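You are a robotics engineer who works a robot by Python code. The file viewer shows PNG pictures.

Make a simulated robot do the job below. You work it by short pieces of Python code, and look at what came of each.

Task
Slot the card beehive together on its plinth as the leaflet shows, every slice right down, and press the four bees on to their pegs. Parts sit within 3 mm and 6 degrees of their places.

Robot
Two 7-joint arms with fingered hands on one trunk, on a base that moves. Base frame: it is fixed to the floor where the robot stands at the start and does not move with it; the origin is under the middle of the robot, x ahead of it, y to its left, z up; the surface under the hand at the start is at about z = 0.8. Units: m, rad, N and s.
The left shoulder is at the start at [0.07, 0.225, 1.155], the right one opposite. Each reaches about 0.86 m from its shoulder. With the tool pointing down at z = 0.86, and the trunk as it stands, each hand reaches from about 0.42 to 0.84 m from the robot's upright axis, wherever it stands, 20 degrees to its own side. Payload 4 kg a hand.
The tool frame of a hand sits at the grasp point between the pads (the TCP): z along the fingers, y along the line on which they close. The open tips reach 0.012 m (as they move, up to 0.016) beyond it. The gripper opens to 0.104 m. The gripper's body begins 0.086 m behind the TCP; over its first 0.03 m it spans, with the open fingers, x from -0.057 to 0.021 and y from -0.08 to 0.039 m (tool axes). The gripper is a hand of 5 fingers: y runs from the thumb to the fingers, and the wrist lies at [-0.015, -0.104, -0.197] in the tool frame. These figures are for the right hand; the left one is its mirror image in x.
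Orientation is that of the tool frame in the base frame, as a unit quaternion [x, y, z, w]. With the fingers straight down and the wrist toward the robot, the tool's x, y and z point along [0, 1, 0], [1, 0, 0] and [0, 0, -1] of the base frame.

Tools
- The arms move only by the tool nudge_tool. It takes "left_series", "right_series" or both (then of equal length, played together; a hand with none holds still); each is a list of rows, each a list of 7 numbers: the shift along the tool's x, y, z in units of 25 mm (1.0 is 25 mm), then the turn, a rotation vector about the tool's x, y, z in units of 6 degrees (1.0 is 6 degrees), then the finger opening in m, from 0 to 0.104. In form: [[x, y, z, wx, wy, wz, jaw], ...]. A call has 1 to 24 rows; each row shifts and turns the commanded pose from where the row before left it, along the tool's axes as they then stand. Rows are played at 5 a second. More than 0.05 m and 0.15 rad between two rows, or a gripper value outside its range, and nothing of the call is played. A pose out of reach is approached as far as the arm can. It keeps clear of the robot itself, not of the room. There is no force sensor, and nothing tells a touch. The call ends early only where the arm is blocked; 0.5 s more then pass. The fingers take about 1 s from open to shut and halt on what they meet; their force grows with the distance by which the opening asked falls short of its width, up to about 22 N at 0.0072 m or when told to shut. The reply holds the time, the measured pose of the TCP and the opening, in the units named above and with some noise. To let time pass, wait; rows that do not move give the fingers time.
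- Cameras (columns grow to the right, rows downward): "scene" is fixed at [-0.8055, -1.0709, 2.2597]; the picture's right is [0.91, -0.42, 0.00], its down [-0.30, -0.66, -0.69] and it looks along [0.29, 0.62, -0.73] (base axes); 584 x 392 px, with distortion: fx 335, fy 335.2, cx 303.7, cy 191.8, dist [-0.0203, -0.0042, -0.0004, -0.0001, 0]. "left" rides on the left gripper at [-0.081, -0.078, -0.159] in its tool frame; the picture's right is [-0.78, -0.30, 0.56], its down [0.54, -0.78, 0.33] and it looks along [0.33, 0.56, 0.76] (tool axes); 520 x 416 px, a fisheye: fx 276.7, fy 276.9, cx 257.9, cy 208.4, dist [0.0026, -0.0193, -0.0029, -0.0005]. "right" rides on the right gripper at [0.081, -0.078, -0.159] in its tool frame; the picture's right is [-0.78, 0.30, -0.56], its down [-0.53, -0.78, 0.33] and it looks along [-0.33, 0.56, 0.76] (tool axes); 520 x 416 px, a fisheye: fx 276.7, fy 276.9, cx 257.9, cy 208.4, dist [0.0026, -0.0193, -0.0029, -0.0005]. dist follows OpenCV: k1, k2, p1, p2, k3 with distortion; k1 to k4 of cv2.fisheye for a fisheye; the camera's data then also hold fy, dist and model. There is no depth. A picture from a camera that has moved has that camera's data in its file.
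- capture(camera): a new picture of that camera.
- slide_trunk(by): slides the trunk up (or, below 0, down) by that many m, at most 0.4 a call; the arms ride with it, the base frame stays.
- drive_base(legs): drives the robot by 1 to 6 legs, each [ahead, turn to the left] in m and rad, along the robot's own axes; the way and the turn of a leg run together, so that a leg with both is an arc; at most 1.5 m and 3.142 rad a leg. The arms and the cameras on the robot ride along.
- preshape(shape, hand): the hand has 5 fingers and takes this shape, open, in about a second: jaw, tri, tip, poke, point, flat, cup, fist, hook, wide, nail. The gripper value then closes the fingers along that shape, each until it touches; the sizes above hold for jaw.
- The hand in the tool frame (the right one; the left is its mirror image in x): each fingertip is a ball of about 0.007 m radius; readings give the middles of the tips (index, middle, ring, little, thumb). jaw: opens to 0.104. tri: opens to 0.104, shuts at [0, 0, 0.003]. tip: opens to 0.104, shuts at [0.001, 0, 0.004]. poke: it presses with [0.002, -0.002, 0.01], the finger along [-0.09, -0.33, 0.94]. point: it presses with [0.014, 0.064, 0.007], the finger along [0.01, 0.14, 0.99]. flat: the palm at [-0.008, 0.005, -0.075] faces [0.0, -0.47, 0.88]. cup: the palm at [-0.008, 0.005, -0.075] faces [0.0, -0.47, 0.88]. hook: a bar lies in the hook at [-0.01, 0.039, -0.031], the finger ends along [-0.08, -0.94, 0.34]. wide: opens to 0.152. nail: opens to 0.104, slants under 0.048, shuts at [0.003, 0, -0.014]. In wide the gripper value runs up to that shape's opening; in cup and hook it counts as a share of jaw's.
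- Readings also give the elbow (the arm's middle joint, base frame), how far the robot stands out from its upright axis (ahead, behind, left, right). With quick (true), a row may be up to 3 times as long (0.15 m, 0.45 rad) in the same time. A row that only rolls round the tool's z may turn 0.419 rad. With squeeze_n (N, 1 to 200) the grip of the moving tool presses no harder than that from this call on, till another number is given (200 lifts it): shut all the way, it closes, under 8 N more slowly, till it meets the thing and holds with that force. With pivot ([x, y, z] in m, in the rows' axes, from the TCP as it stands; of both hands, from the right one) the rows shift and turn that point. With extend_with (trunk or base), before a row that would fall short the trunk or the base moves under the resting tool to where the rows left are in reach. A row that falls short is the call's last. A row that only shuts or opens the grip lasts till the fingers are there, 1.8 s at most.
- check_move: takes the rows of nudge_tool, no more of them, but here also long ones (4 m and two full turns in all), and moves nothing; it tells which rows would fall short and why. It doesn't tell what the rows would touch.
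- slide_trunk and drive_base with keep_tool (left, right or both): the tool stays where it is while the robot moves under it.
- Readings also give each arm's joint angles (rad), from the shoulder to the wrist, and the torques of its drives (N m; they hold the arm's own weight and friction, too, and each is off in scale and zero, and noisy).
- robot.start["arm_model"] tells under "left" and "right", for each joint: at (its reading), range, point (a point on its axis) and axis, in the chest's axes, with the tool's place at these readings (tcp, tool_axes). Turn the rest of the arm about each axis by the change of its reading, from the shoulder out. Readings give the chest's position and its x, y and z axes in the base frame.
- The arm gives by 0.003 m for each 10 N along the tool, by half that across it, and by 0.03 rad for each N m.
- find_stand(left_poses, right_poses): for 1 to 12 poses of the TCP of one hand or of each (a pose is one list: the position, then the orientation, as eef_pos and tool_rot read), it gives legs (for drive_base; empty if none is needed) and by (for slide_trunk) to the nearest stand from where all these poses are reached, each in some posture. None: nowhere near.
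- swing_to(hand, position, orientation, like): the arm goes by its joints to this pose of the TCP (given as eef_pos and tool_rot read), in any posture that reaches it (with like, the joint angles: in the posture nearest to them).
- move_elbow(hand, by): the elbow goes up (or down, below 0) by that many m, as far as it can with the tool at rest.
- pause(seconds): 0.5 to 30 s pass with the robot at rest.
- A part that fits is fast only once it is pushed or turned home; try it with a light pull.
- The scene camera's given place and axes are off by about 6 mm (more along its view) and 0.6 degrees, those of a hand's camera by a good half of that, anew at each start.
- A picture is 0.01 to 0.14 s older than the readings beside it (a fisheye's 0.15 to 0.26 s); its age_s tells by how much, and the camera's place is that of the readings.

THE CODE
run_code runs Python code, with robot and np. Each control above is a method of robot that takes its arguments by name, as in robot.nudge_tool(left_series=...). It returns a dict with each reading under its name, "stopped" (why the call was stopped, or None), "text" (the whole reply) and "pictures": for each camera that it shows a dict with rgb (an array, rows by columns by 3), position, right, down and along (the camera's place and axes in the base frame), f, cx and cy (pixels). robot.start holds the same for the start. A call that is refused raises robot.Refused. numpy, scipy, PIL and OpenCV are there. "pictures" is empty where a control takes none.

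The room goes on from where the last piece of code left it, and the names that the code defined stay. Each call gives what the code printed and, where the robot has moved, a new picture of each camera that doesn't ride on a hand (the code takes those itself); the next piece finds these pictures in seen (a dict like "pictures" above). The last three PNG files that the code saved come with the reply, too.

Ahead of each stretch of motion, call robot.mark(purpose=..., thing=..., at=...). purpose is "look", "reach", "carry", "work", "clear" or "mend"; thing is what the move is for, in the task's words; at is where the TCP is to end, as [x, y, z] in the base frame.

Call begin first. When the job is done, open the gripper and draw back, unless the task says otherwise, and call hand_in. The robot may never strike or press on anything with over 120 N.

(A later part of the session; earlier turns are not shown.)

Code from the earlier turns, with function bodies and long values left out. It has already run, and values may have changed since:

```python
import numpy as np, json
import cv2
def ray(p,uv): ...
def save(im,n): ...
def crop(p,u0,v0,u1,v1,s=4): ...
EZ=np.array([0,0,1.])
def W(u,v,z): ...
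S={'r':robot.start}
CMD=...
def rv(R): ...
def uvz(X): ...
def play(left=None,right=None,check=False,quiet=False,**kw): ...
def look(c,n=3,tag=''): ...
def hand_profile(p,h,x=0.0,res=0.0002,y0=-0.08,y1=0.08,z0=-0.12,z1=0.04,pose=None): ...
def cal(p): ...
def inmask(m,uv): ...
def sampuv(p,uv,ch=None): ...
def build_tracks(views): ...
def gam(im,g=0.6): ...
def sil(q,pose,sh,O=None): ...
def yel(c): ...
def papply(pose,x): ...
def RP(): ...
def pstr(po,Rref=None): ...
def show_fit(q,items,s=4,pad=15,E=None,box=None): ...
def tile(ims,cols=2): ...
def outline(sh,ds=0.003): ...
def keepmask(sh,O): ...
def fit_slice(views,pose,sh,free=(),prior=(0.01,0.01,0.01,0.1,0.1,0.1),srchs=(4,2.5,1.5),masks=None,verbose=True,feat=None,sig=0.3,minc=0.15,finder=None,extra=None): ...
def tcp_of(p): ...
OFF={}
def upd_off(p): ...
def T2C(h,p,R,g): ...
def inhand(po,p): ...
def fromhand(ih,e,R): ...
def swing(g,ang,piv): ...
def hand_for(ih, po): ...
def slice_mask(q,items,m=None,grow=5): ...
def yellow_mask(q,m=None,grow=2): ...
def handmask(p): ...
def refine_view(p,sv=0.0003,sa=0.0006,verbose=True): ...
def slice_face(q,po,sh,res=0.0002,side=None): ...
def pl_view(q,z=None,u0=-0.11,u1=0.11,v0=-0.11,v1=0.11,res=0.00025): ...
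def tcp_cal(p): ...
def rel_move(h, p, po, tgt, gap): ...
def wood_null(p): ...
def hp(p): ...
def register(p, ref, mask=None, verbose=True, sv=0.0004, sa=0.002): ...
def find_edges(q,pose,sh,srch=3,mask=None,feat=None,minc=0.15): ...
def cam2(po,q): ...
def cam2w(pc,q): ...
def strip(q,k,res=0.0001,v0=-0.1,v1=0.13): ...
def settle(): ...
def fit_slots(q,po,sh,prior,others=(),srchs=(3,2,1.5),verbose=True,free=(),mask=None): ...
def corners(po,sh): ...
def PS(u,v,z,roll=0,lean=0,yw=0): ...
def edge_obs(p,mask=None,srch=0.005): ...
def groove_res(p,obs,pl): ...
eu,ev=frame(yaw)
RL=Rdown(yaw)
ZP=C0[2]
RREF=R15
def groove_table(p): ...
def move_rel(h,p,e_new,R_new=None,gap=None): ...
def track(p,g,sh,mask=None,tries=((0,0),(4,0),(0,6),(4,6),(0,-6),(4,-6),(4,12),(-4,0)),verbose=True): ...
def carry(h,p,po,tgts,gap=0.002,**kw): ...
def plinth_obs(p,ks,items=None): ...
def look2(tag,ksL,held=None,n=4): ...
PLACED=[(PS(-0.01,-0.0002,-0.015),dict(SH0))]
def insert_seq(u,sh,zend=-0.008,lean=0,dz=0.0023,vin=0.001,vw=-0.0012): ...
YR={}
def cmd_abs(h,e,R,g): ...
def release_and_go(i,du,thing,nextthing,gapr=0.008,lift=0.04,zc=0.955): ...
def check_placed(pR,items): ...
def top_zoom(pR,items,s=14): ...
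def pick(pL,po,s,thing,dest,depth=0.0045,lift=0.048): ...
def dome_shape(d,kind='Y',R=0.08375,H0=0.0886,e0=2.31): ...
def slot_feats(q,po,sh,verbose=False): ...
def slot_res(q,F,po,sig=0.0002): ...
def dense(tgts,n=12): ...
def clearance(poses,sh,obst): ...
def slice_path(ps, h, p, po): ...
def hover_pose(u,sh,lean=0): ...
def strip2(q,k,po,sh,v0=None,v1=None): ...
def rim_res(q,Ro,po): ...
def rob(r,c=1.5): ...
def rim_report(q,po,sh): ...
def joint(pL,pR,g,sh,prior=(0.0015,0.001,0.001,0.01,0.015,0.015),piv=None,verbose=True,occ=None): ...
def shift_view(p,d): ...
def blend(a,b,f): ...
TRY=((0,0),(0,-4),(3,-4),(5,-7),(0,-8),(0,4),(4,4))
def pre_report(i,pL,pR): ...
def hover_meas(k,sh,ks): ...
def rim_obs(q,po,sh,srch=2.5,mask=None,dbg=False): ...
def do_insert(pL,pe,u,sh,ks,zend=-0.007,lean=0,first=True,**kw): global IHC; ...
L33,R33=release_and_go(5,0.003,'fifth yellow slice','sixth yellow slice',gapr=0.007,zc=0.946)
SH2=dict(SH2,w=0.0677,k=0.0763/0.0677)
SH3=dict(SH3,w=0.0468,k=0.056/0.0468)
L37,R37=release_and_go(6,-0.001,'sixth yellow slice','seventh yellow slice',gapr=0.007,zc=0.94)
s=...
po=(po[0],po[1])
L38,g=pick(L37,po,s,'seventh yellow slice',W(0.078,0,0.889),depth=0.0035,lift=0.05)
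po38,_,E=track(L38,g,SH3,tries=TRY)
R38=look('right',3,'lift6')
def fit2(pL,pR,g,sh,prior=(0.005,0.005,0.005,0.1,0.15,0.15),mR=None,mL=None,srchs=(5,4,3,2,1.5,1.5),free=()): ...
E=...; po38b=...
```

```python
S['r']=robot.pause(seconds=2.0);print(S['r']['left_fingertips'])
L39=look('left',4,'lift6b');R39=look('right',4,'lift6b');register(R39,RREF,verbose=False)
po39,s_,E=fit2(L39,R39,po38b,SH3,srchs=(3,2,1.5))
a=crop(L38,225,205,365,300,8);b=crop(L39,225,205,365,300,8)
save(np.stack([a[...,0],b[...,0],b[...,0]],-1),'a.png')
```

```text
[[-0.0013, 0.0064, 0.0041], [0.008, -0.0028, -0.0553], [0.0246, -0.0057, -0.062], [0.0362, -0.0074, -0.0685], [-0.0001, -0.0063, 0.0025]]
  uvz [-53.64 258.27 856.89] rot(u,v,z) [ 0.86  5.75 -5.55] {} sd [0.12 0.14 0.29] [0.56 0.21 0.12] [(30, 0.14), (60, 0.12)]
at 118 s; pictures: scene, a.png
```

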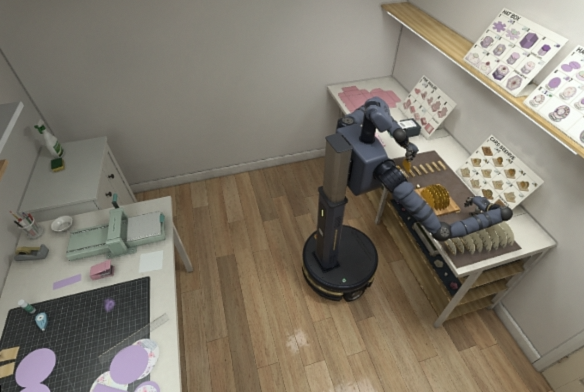

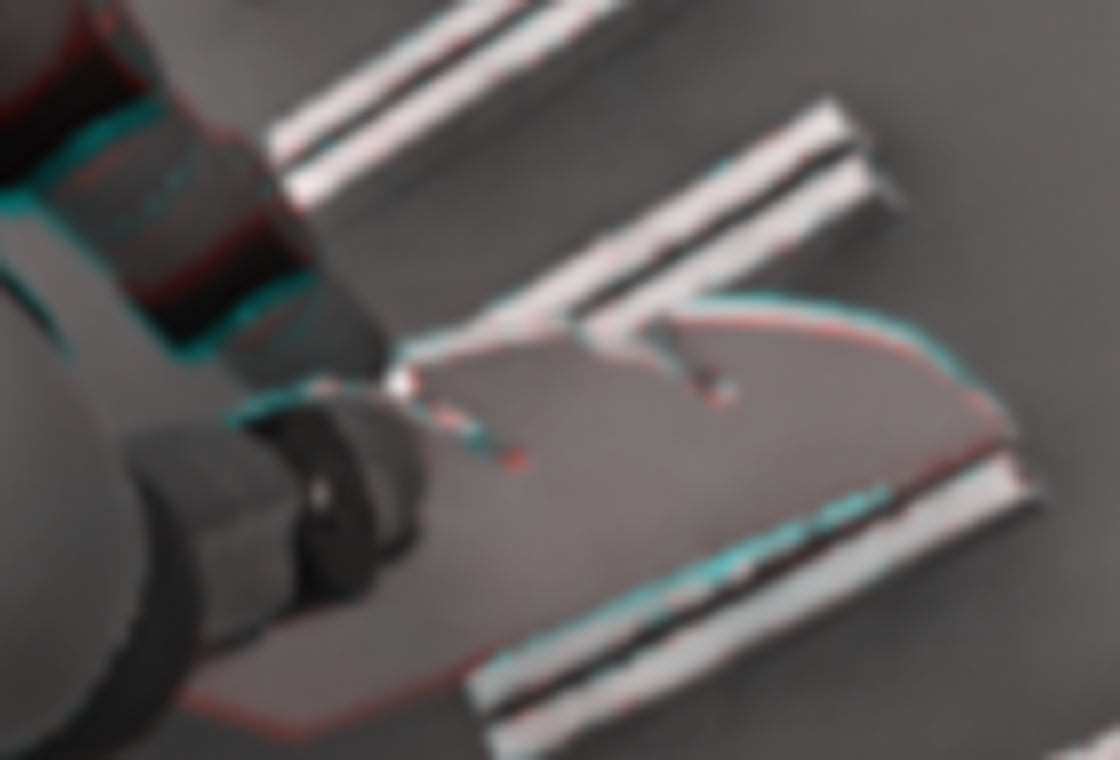

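```python
import inspect
IHC=cam2(po39,cal(L39))
print(pstr(po39),corners(po39,SH3),uvz(tcp_cal(L39)[0]), CMD['left'][2])
hv=hover_pose(-0.07,SH3,-4)
zz=uvz(po39[0])[2]-ZP
tg=[PS(-0.062,0.20,0.036,1.0,2,-3),PS(-0.075,0.12,0.034,2,-2,0),PS(-0.073,0.02,0.03,2.8,-4,0),hv]
ps=carry('left',L39,po39,tg,rnd=0.02)
sp=slice_path(ps,'left',L39,po39)
print(len(ps),clearance(sp,SH3,PLACED+[YR[7]]))
for s_ in sp[::4]: print(pstr(s_))
play(ps,check=True)
print(uvz(ps[-1][0]+OFF['left'][0]), np.degrees(rv(ps[-1][1]@RL.T)))
save(tile([show_fit(cal(L39),[(po39,SH3)],5),R39['rgb']]),'a.png')
```

```text
uvz [-53.64 258.27 856.89] rot(u,v,z) [ 0.86  5.75 -5.55] [array([-58.2, 211.7,  30.1]), array([-49.1, 304.8,  31. ])] [-0.04564414  0.25601832  0.92738621] 0.002
10 (np.float64(0.01733962468660894), (39, 5))
uvz [-53.64 258.27 856.89] rot(u,v,z) [ 0.86  5.75 -5.55]
uvz [-55.31 246.64 857.95] rot(u,v,z) [ 0.9   4.99 -5.04]
uvz [-58.88 221.75 860.27] rot(u,v,z) [ 0.98  3.38 -3.96]
uvz [-63.85 188.69 861.89] rot(u,v,z) [ 1.2   1.43 -2.59]
uvz [-69.17 155.8  861.19] rot(u,v,z) [ 1.58 -0.22 -1.33]
uvz [-73.8  122.85 860.33] rot(u,v,z) [ 1.95 -1.74 -0.22]
uvz [-74.39  89.3  859.1 ] rot(u,v,z) [ 2.25 -2.61  0.05]
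uvz [-73.71  55.56 857.75] rot(u,v,z) [ 2.51 -3.29  0.08]
uvz [-72.65  23.34 853.14] rot(u,v,z) [ 2.75 -3.87  0.09]
uvz [-70.89   6.61 841.19] rot(u,v,z) [ 2.81 -4.    0.1 ]
every row is in reach
left fingertips at the last pose, as now bent (base frame): [[0.378, -0.205, 0.904], [0.36, -0.196, 0.96], [0.356, -0.179, 0.967], [0.355, -0.168, 0.973], [0.366, -0.203, 0.902]]
[-0.0733796  -0.00351186  0.90605907] [  0.12709564 -10.21707712   5.23533058]
at 118 s; pictures: scene, a.png
```

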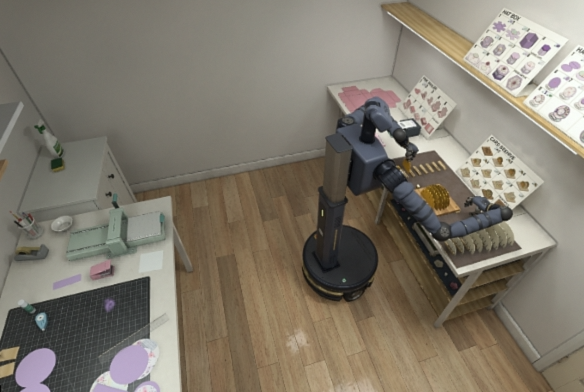

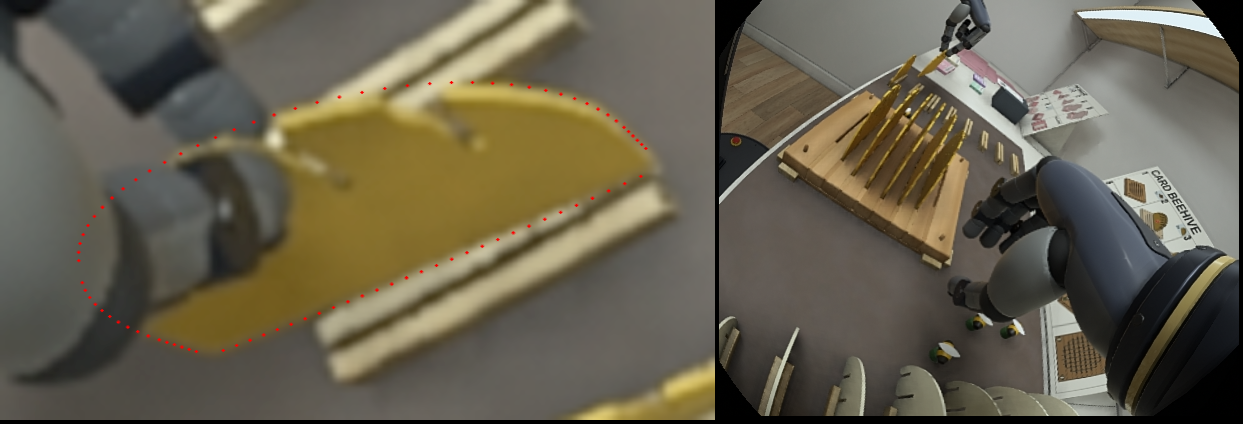

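```python
robot.mark(purpose='carry',thing='seventh yellow slice',at=W(-0.074,-0.001,0.892).tolist())
play(ps);settle()
L40,R40,po40=hover_meas(0,SH3,[0,7])
```

```text
left t 120.4 uvz [-72.7  -3.4 906.5] err mm [-0.8  1.3  0.4] deg [0.06 0.2  0.11] gap 0.0001 q [ 1.37 -0.35 -1.69  1.71  0.62 -1.9   1.9 ] chest z 1.1543
  view left 10 [0.61 0.2  0.  ] [-0.01   0.122  0.031] rms 0.22
pred uvz [-69.81   1.29 835.64] rot(u,v,z) [ 2.93 -4.02  0.02] [array([-69.7, -45.5,   6.9]), array([-69.9,  48. ,  11.7])]
joint uvz [-67.29   1.65 834.17] rot(u,v,z) [ 2.62 -5.79  2.35] [array([-65.3, -45.1,   5.8]), array([-69.3,  48.4,   9.9])] [(2, 0.81), (1, 1.93), (17, 0.38), (13, 0.45)] moved [ 0.5  0.5 -1.7] [-0.22 -1.71  2.38]
at 121 s; pictures: scene, b.png, c.png
```

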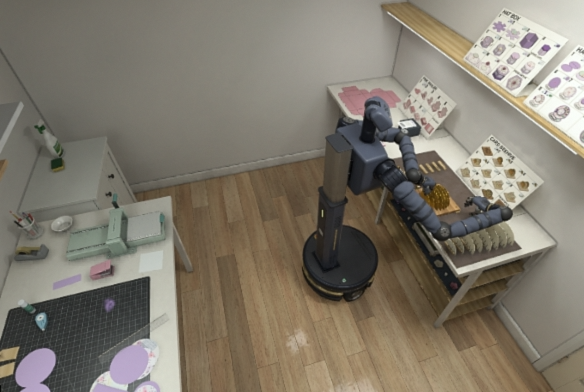

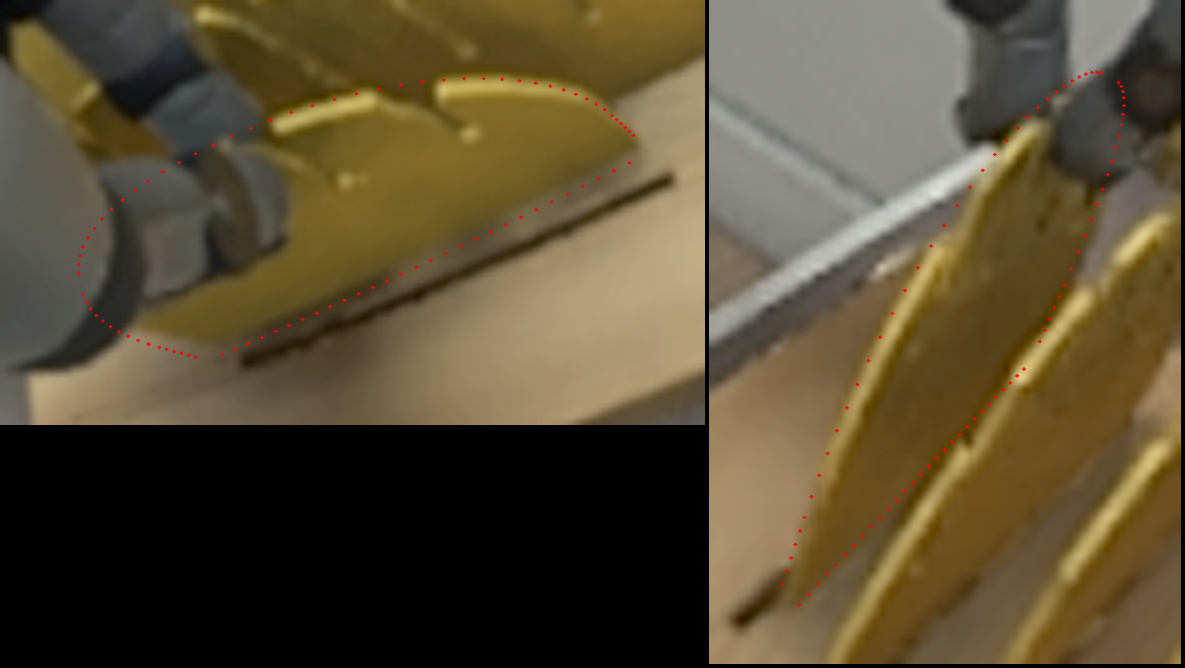

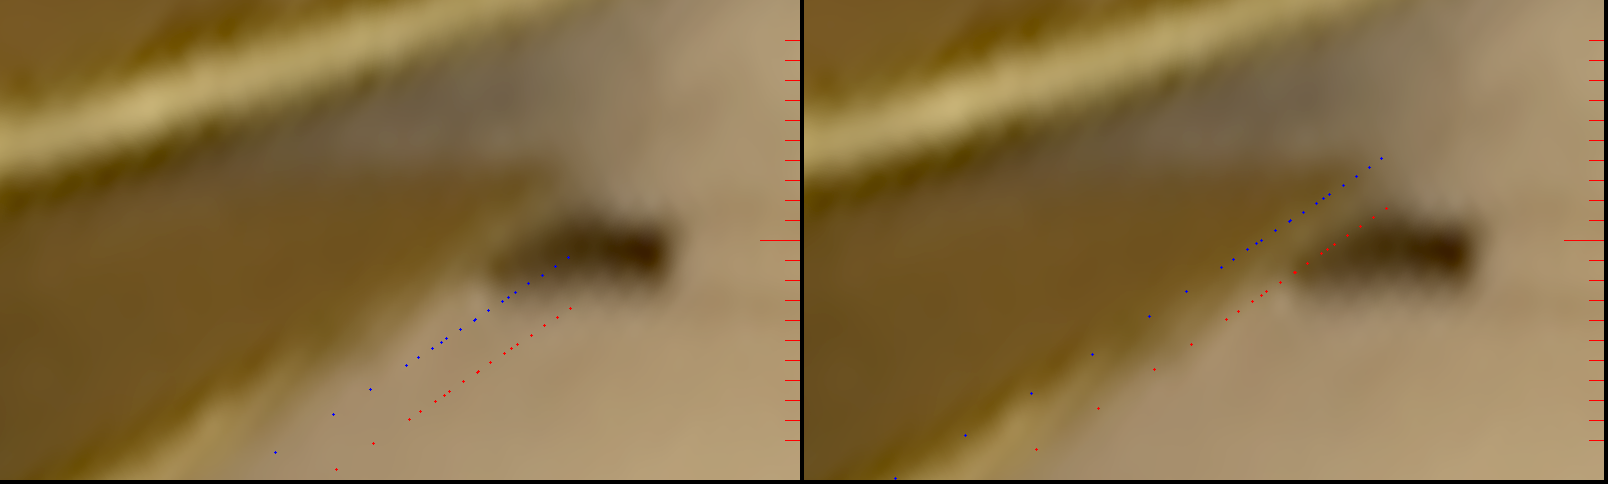

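```python
g=cam2w(IHC,cal(L40))
piv=tcp_cal(L40)[0]-0.003*EZ
for a,b in ((-4,0),(-4,2),(-6,0),(-6,3),(-8,0)):
    g2=swing(g,g[1][:,1]*np.radians(a)+EZ*np.radians(b),piv)
    po,s,E=fit_slots(cal(L40),g2,SH3,(0.003,0.003,0.003,0.03,0.1,0.15),srchs=(4,3,2,1.5))
    pj=joint(L40,R40,po,SH3,prior=(0.001,0.001,0.001,0.01,0.03,0.03))
po40=pj
save(tile([show_fit(cal(L40),[(po40,SH3)],6),show_fit(cal(R40),[(po40,SH3)],8,pad=8)]),'b.png');save(strip2(cal(R40),0,po40,SH3),'c.png')
```

```text
uvz [-65.97   1.31 835.68] rot(u,v,z) [ 2.77 -8.02  0.18] {} sd [0.96 0.77 2.72] [1.26 1.58 0.67] [(9, 0.04)]
   slots [0.]
joint uvz [-65.28   1.66 834.25] rot(u,v,z) [ 2.53 -7.02  0.85] [array([-64.5, -45.1,   5.9]), array([-66.1,  48.4,   9.9])] [(11, 0.44), (1, 2.0), (17, 0.52), (13, 0.51)] moved [ 1.6  0.5 -1.5] [-0.19  1.02  0.66]
  uvz [-65.13   1.73 834.59] rot(u,v,z) [ 2.   -7.66  0.74] {} sd [0.82 0.66 2.59] [1.13 1.56 0.51] [(11, 0.12)]
   slots [0.]
joint uvz [-65.32   1.41 834.17] rot(u,v,z) [ 1.82 -6.98  0.85] [array([-64.5, -45.4,   6.4]), array([-66.1,  48.2,   9.3])] [(11, 0.52), (1, 1.38), (18, 0.5), (14, 0.57)] moved [ 0.5 -0.2 -0.4] [-0.16  0.68  0.11]
  uvz [-64.87   1.91 834.08] rot(u,v,z) [ 1.99 -7.73  0.84] {} sd [0.81 0.66 2.6 ] [1.12 1.55 0.51] [(11, 0.11)]
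   slots [0.]
joint uvz [-65.33   1.38 834.13] rot(u,v,z) [ 1.8  -6.96  0.85] [array([-64.6, -45.4,   6.4]), array([-66.1,  48.2,   9.2])] [(11, 0.54), (1, 1.39), (18, 0.51), (14, 0.57)] moved [ 0.4 -0.3  0.1] [-0.19  0.78  0.  ]
  uvz [-64.84   1.92 834.04] rot(u,v,z) [ 2.1  -7.91  0.84] {} sd [0.81 0.65 2.61] [1.14 1.57 0.5 ] [(11, 0.12)]
   slots [0.01]
joint uvz [-65.31   1.41 834.12] rot(u,v,z) [ 1.9  -6.98  0.85] [array([-64.5, -45.4,   6.3]), array([-66.1,  48.2,   9.3])] [(11, 0.53), (1, 1.51), (18, 0.51), (14, 0.55)] moved [ 0.6 -0.3  0.2] [-0.19  0.94  0.01]
  uvz [-60.4    1.25 836.85] rot(u,v,z) [  2.93 -12.02  -0.19] {} sd [3. 3. 3.] [1.72 5.73 8.59] [0]
   slots []
joint uvz [-65.23   1.74 834.26] rot(u,v,z) [ 2.66 -7.07  0.83] [array([-64.4, -45. ,   5.8]), array([-66. ,  48.5,  10. ])] [(11, 0.42), (1, 2.02), (17, 0.54), (13, 0.45)] moved [ 0.2  0.6 -1.8] [-0.17  4.97  0.92]
at 121 s; pictures: b.png, c.png
```

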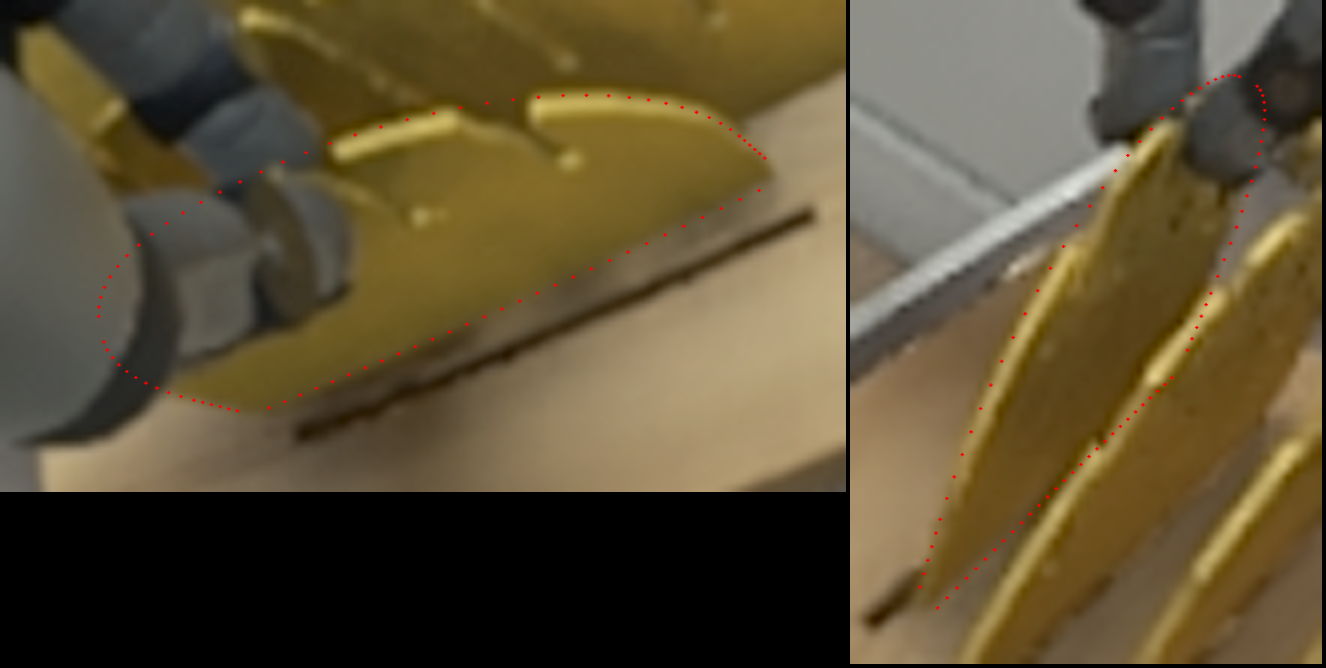

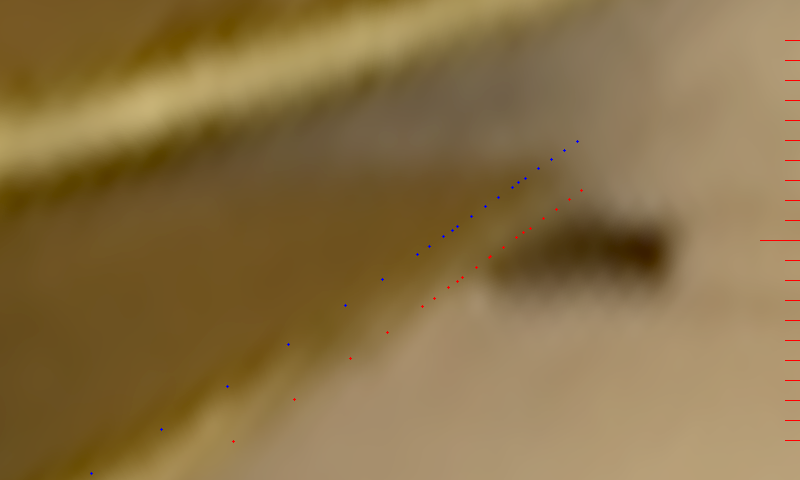

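```python
q=cal(L40);_,uv,nn,_=sil(q,po40,SH3);u0,v0=uv.min(0).astype(int)-12;u1,v1=uv.max(0).astype(int)+12
f=q['f32'][v0:v1,u0:u1];y=yel(f)
save(tile([cv2.resize(np.clip(y*350,0,255).astype(np.uint8),None,fx=6,fy=6,interpolation=cv2.INTER_CUBIC)[...,None].repeat(3,2),crop(q,u0,v0,u1,v1,6)]),'a.png')
```

```text
at 121 s; pictures: a.png
```

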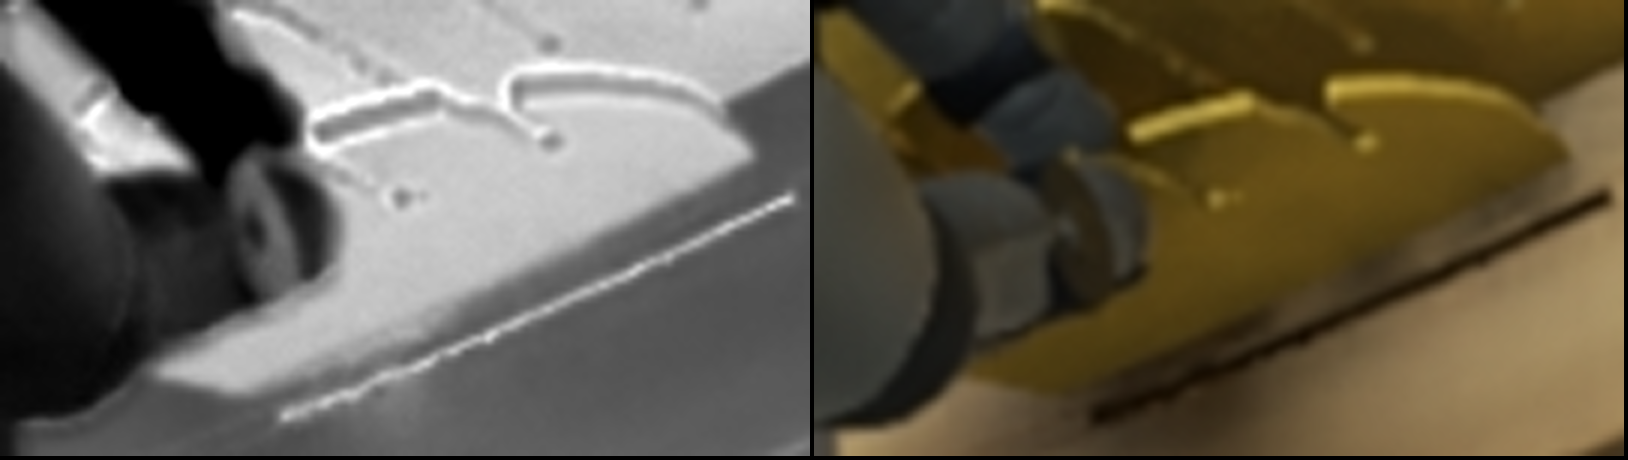

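```python
def yel_edges(q,pose,sh,srch=3,mask=None,feat=None,minc=0.15):
    O=outline(sh);X,uv,nn,vis=sil(q,pose,sh,O)
    t=np.arange(-srch-3,srch+3.01,0.25);tg=np.stack([-nn[:,1],nn[:,0]],1)
    Pp=uv[:,None,:]+t[None,:,None]*nn[:,None,:]
    C=(sampuv(q,Pp)*2+sampuv(q,Pp+0.8*tg[:,None])+sampuv(q,Pp-0.8*tg[:,None]))/4
    F=yel(C);ok=keepmask(sh,O)&inmask(handmask(q) if mask is None else mask,Pp[:,8:-8]).all(1);out=[]
    for i in np.where(ok)[0]:
        g=F[i,:-4]-F[i,4:];g=g[10:-10];j=g.argmax()
        if j in(0,len(g)-1) or g[j]<0.06: continue
        jc=j+12
        if F[i,jc-10:jc-5].mean()<0.45 or F[i,jc+6:jc+11].mean()>0.4: continue
        ww=np.clip(g-0.5*g[j],0,None);ww[:max(0,j-6)]=0;ww[j+7:]=0
        out.append((i,*(uv[i]+(ww*t[12:-12]).sum()/ww.sum()*nn[i])))
    return np.array(out).reshape(-1,3)
def fit_y(pL,pR,g,sh,prior=(0.002,0.002,0.003,0.03,0.05,0.05),mL=None,mR=None,verbose=True):
    qL,qR=cal(pL),cal(pR);po=g
    for it in range(2):
        F=slot_feats(qL,po,sh);RoR=rim_obs(qR,po,sh);RoL=rim_obs(qL,po,sh,2.0)
        po,s,E=fit_slice([qL,qR],po,sh,prior=prior,srchs=(3,2,1.5),finder=yel_edges,masks=[mL,mR],verbose=verbose and it==1,extra=lambda p_,s_:np.r_[slot_res(qL,F,p_,0.0003),rob(rim_res(qR,RoR,p_)/0.25),rob(rim_res(qL,RoL,p_)/0.35)])
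    if verbose: print(corners(po,sh))
    return po,E
po40,E=fit_y(L40,R40,po40,SH3)
save(tile([show_fit(cal(L40),[(po40,SH3)],6,E=E[0]),show_fit(cal(R40),[(po40,SH3)],8,pad=8,E=E[1])]),'b.png');save(strip2(cal(R40),0,po40,SH3),'c.png')
```

```text
uvz [-66.05   1.89 835.42] rot(u,v,z) [ 1.04 -7.02  1.9 ] {} sd [0.09 0.19 0.21] [0.36 0.12 0.12] [(25, 0.27), (22, 0.14)]
[array([-64.4, -44.9,   8.3]), array([-67.7,  48.7,   9.8])]
at 121 s; pictures: b.png, c.png
```

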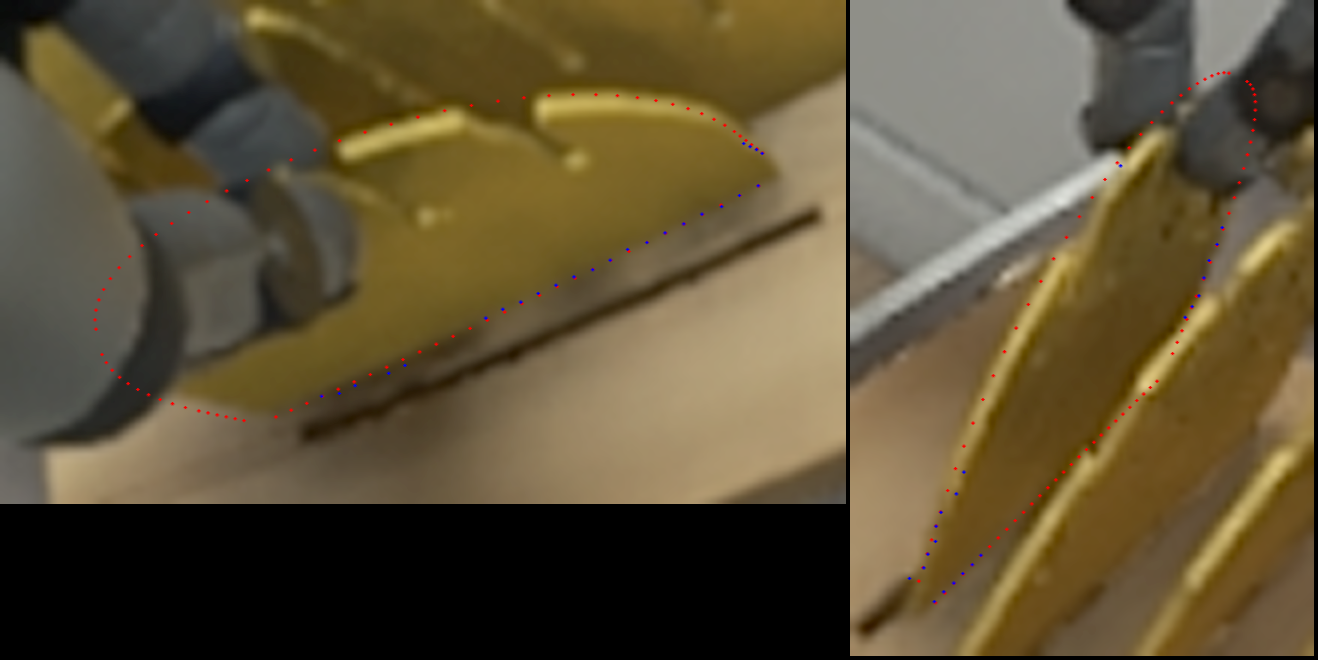

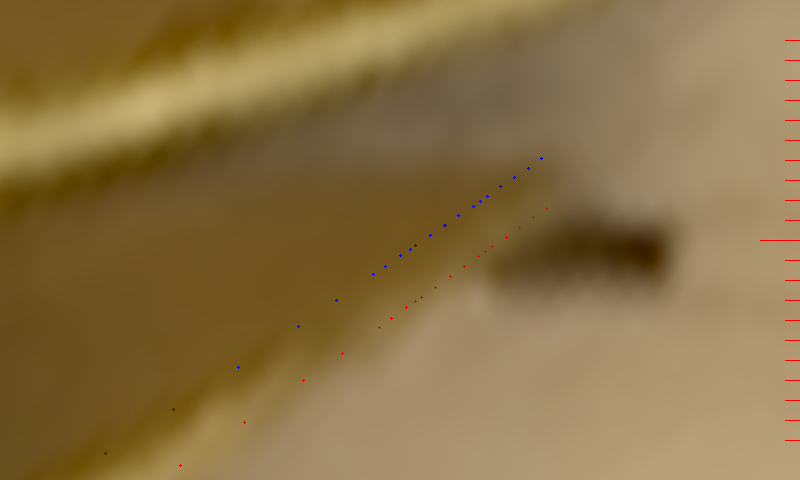

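```python
L41,R41=look2('hover',[0,7],(cam2(po40,cal(L40)),SH3),n=6)
print(L41['poss'].std(0)*1e3, (cal(L41)['position']-cal(L40)['position'])*1e3)
po41,E=fit_y(L41,R41,po40,SH3)
pj=joint(L41,R41,po41,SH3,prior=(0.001,0.001,0.001,0.01,0.03,0.03))
q=cal(L41);_,uv,nn,_=sil(q,po41,SH3);u0,v0=uv.min(0).astype(int)-12;u1,v1=uv.max(0).astype(int)+12
save(tile([show_fit(cal(L41),[(po41,SH3)],8,E=E[0]),show_fit(cal(R41),[(po41,SH3)],8,pad=8,E=E[1])]),'b.png')
d=np.abs(L41['f32']-L40['f32'])[v0:v1,u0:u1];save(cv2.resize(np.clip(d*8,0,255).astype(np.uint8),None,fx=6,fy=6),'a.png')
```

```text
view left 10 [0.61 0.2  0.01] [-0.01   0.123  0.031] rms 0.22
[0. 0. 0.] [-0.00027002  0.00165386 -0.00365178]
  uvz [-65.97   1.89 835.4 ] rot(u,v,z) [ 1.21 -7.04  1.81] {} sd [0.09 0.19 0.21] [0.36 0.12 0.12] [(25, 0.17), (21, 0.16)]
[array([-64.4, -44.9,   8.2]), array([-67.5,  48.7,  10. ])]
joint uvz [-6.5520e+01  5.4000e-01  8.3381e+02] rot(u,v,z) [ 0.61 -6.86  1.04] [array([-64.6, -46.3,   7. ]), array([-66.4,  47.3,   7.9])] [(7, 0.38), (1, 1.12), (18, 0.47), (15, 0.29)] moved [ 0.4 -0.7 -1.6] [-0.64  0.19 -0.74]
at 121 s; pictures: b.png, a.png
```

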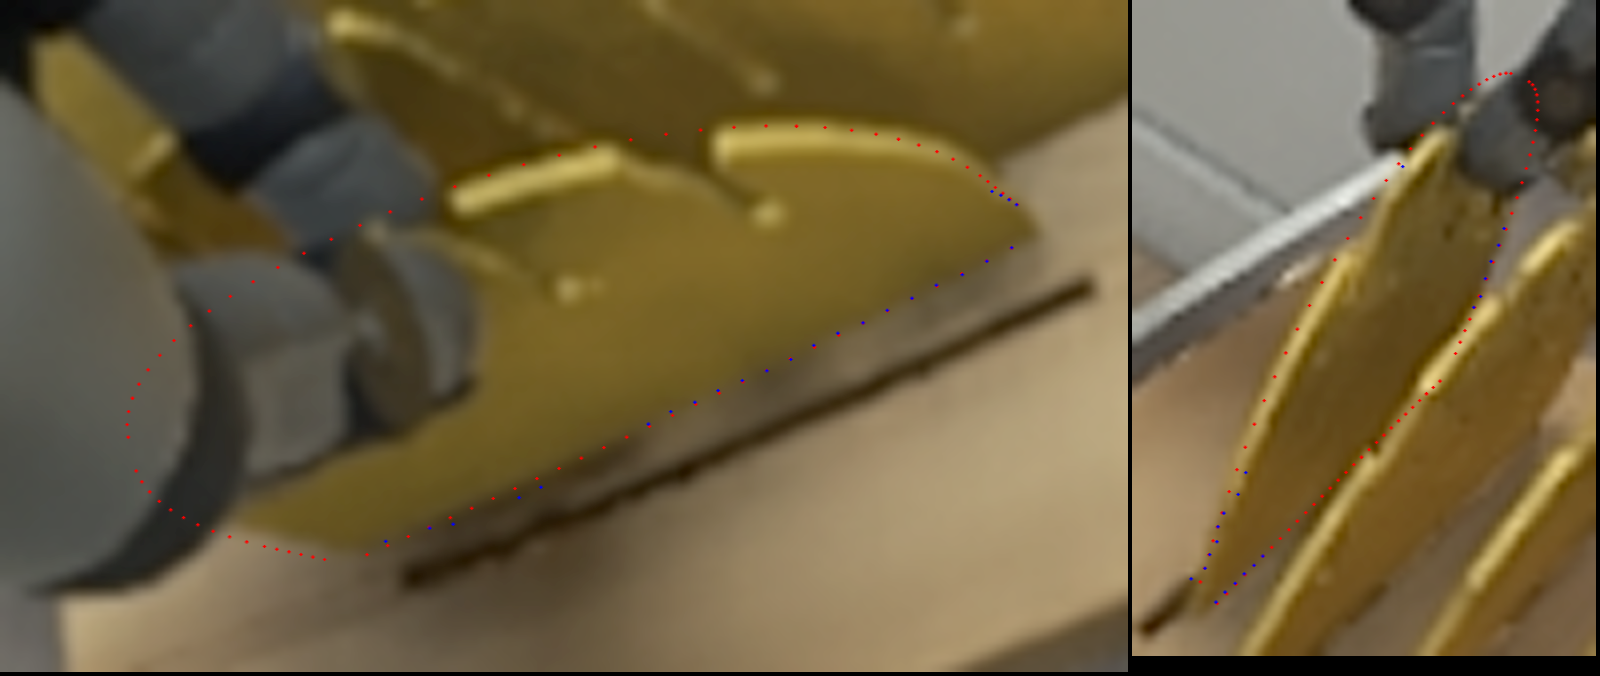

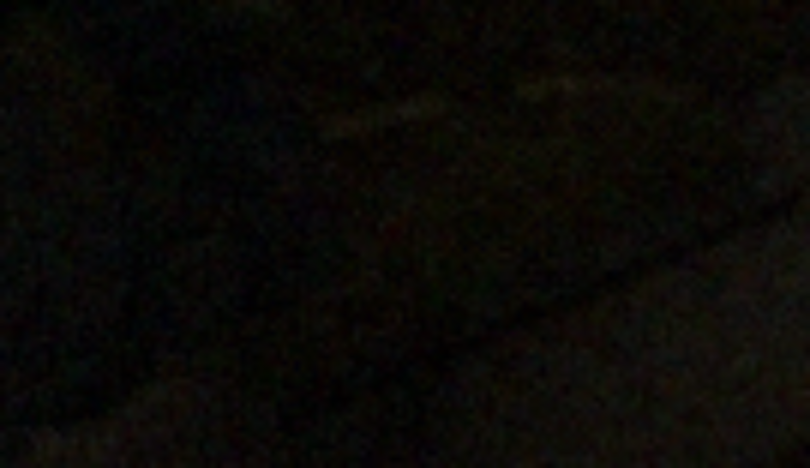

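```python
q=cal(L41);A=sil(q,po41,SH3)[1];o=np.maximum(A.min(0).astype(int)-15,0)
px=lambda x,y,o=o,s=8:(np.array([x,y])+0.5)/s-0.5+o
cL=[px(357,548),px(1038,235)];sb=[px(568,290),px(768,213)]
qr=cal(R41);A=sil(qr,po41,SH3)[1];o2=np.maximum(A.min(0).astype(int)-8,0)
def inplane(q,uv,po,off=0):
    d=ray(q,np.array(uv));t=((po[0]+off*po[1][:,0]-q['position'])@po[1][:,0])/(d@po[1][:,0]);return ((q['position']+t*d-po[0])@po[1])[1:]*1e3
for nm,po in (('y',po41),('j',pj)):
    print(nm,[inplane(q,c,po,-0.00125).round(1) for c in cL],[inplane(q,c,po).round(1) for c in sb])
q9=cal(L39);A=sil(q9,po39,SH3)[1];o9=np.maximum(A.min(0).astype(int)-15,0)
print([inplane(q9,px(x,y,o9,5),po39).round(1) for x,y in((345,183),(478,146))],[inplane(q9,px(x,y,o9,5),po39,-0.00125).round(1) for x,y in((220,352),(660,172))])
save(tile([show_fit(cal(L41),[(pj,SH3)],8),show_fit(cal(R41),[(pj,SH3)],8,pad=8)]),'b.png');save(strip2(cal(R41),0,pj,SH3),'c.png')
```

```text
y [array([42.6,  3.4]), array([-46.7,  -0.4])] [array([-10.3,  41.4]), array([-30.3,  36. ])]
j [array([45.3,  3.3]), array([-45.6,   1.7])] [array([-9.2, 42.4]), array([-29.4,  37.4])]
[array([-8.6, 43.6]), array([-28.3,  36.1])] [array([44.5, -0.5]), array([-46.6,  -2.3])]
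at 121 s; pictures: b.png, c.png
```

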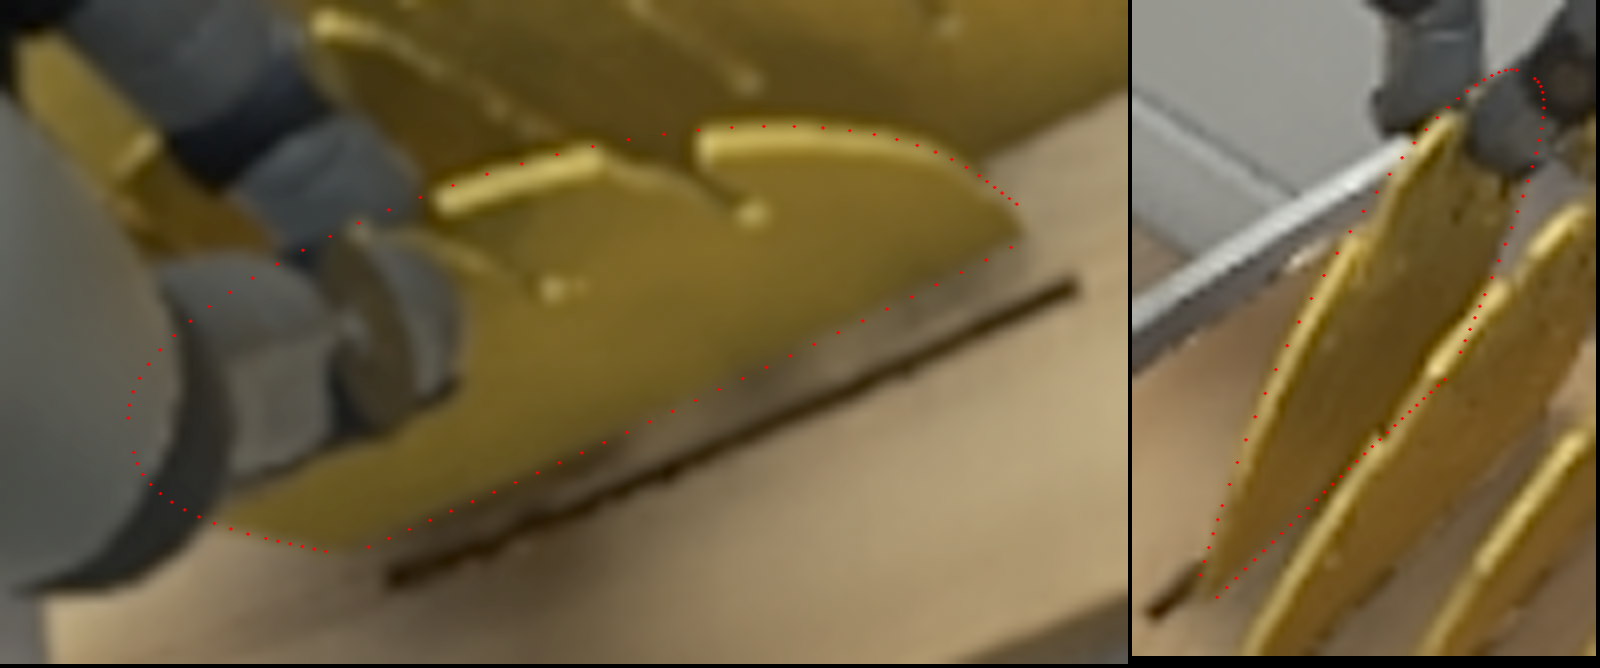

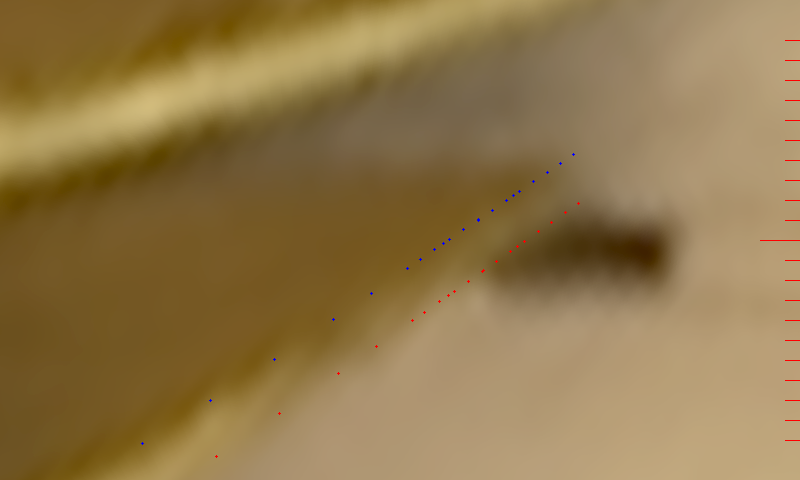

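```python
pe=blend(pj,po41,0.3);print(pstr(pe))
IHC=cam2(pe,cal(L41))
t1=PS(-0.07,0.001,0.0055,np.degrees(0.0023/SH3['w']),-5)
play([rel_move('left',L41,pe,t,0.002) for t in (blend(pe,t1,0.4),blend(pe,t1,0.8),t1)]);settle()
L42,R42=look2('hover',[0,7],(IHC,SH3),n=5)
g=cam2w(IHC,cal(L42));print('pred',pstr(g),corners(g,SH3))
p1,E=fit_y(L42,R42,g,SH3)
p2=joint(L42,R42,g,SH3,prior=(0.001,0.001,0.001,0.01,0.03,0.03))
save(tile([show_fit(cal(L42),[(g,SH3)],8),show_fit(cal(R42),[(g,SH3)],8,pad=8)]),'b.png');save(tile([strip2(cal(R42),0,g,SH3),strip2(cal(R42),0,p2,SH3)]),'c.png')
```

```text
uvz [-65.66   0.94 834.29] rot(u,v,z) [ 0.79 -6.91  1.27]
left t 121.9 uvz [-74.9  -5.5 903.6] err mm [-0.9  1.7 -0. ] deg [-0.08  0.06  0.02] gap 0.0001 q [ 1.37 -0.36 -1.68  1.69  0.65 -1.89  1.85] chest z 1.1543
  view left 9 [-0.13  0.44  0.2 ] [-0.035 -0.001  0.055] rms 0.29
pred uvz [-6.9600e+01  6.1000e-01  8.3115e+02] rot(u,v,z) [ 2.63 -5.24  0.17] [array([-69.4, -46.1,   2.7]), array([-69.8,  47.4,   7. ])]
  uvz [-70.2    1.98 830.74] rot(u,v,z) [ 6.32 -4.97  0.67] {} sd [0.09 0.16 0.18] [0.38 0.11 0.11] [(21, 0.27), (34, 0.22)]
[array([-69.4, -44.5,  -0.7]), array([-71. ,  48.5,   9.5])]
joint uvz [-6.9430e+01  5.0000e-01  8.3118e+02] rot(u,v,z) [ 3.05 -5.32 -0.31] [array([-69.6, -46.2,   2.3]), array([-69.3,  47.2,   7.3])] [(11, 0.7), (1, 0.18), (16, 0.33), (12, 0.32)] moved [ 0.1 -0.5  0. ] [ 0.39 -0.1  -0.5 ]
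at 122 s; pictures: scene, b.png, c.png
```

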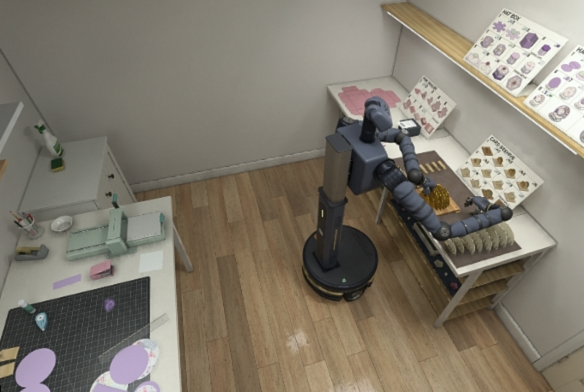

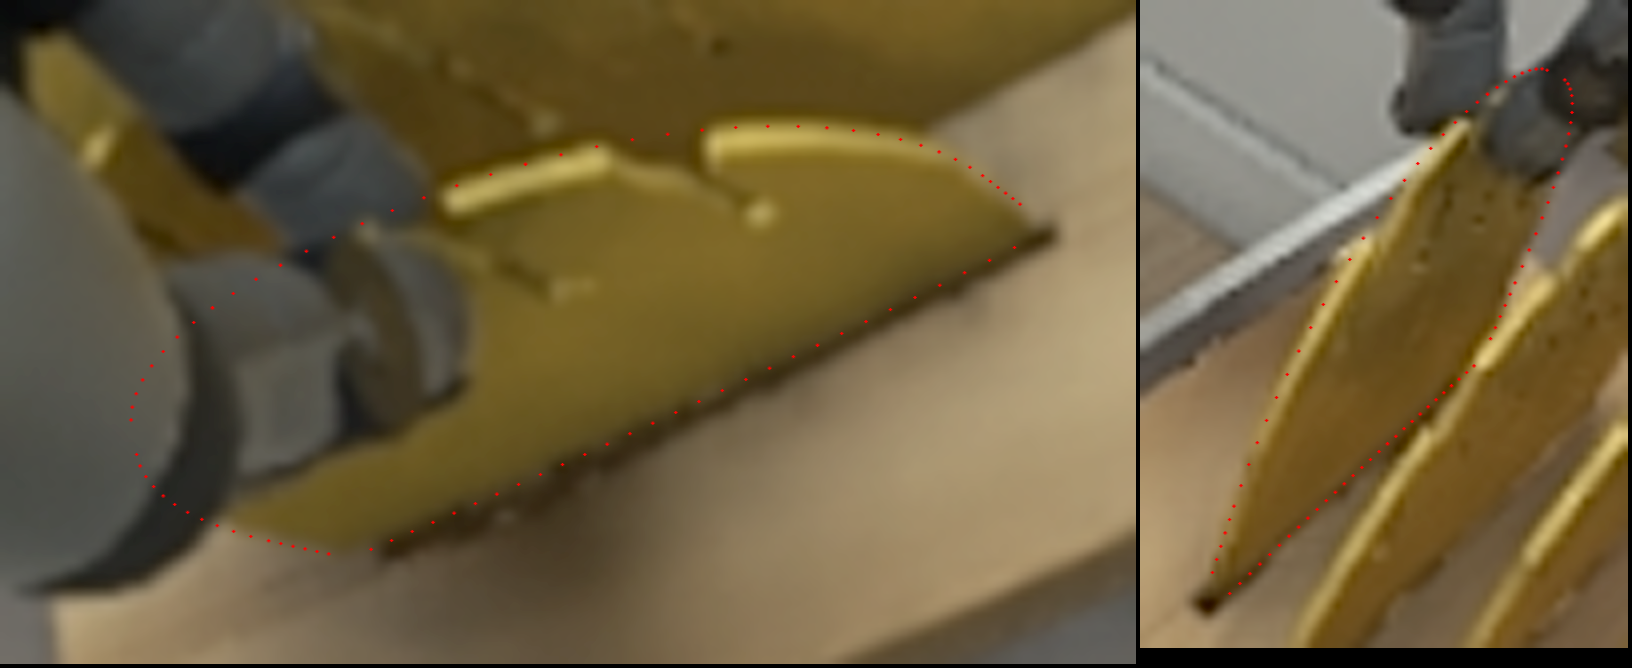

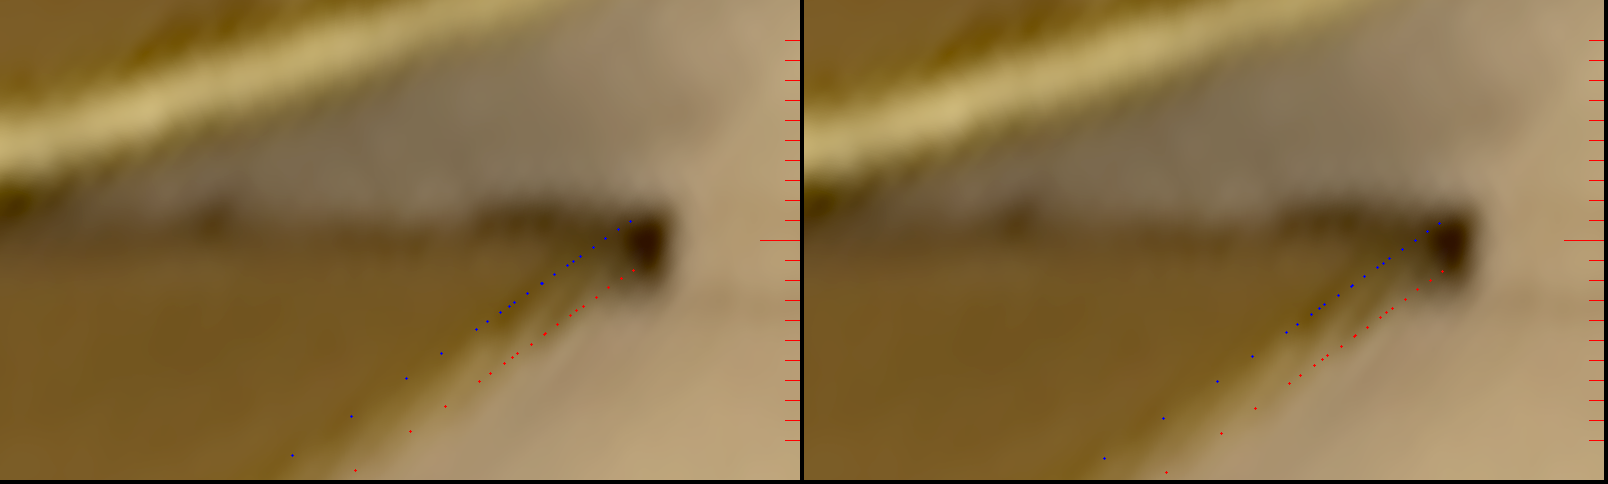

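```python
pe=blend(g,p2,0.4);pe=(pe[0]-0.0002*eu,pe[1])
L43,R43,po43=do_insert(L42,pe,-0.07,SH3,[7],zend=-0.0062,lean=-4.5,first=False)
```

```text
left t 124.2 uvz [-75.4  -2.3 892.6] err mm [-2.   3.1 -0.3] deg [ 0.2   0.11 -0.05] gap 0.0001 q [ 1.3  -0.32 -1.66  1.7   0.58 -1.89  1.83] chest z 1.1561
  view left 8 [-0.25  0.17  0.14] [-0.013 -0.032  0.015] rms 0.12
pred uvz [-69.77   1.18 821.9 ] rot(u,v,z) [ 1.06 -4.41 -0.01] [array([-69.7, -45.6,  -5.3]), array([-69.8,  48. ,  -3.6])]
joint uvz [-6.9770e+01 -7.3000e-01  8.2194e+02] rot(u,v,z) [ 0.7  -3.82 -0.32] [array([-70. , -47.5,  -5. ]), array([-69.5,  46.1,  -3.8])] [(14, 0.64), 0, (16, 0.3), (13, 0.48)] moved [ 0.6 -1.5  0.1] [-0.37  0.58 -0.31]
at 125 s; pictures: scene, b.png
```

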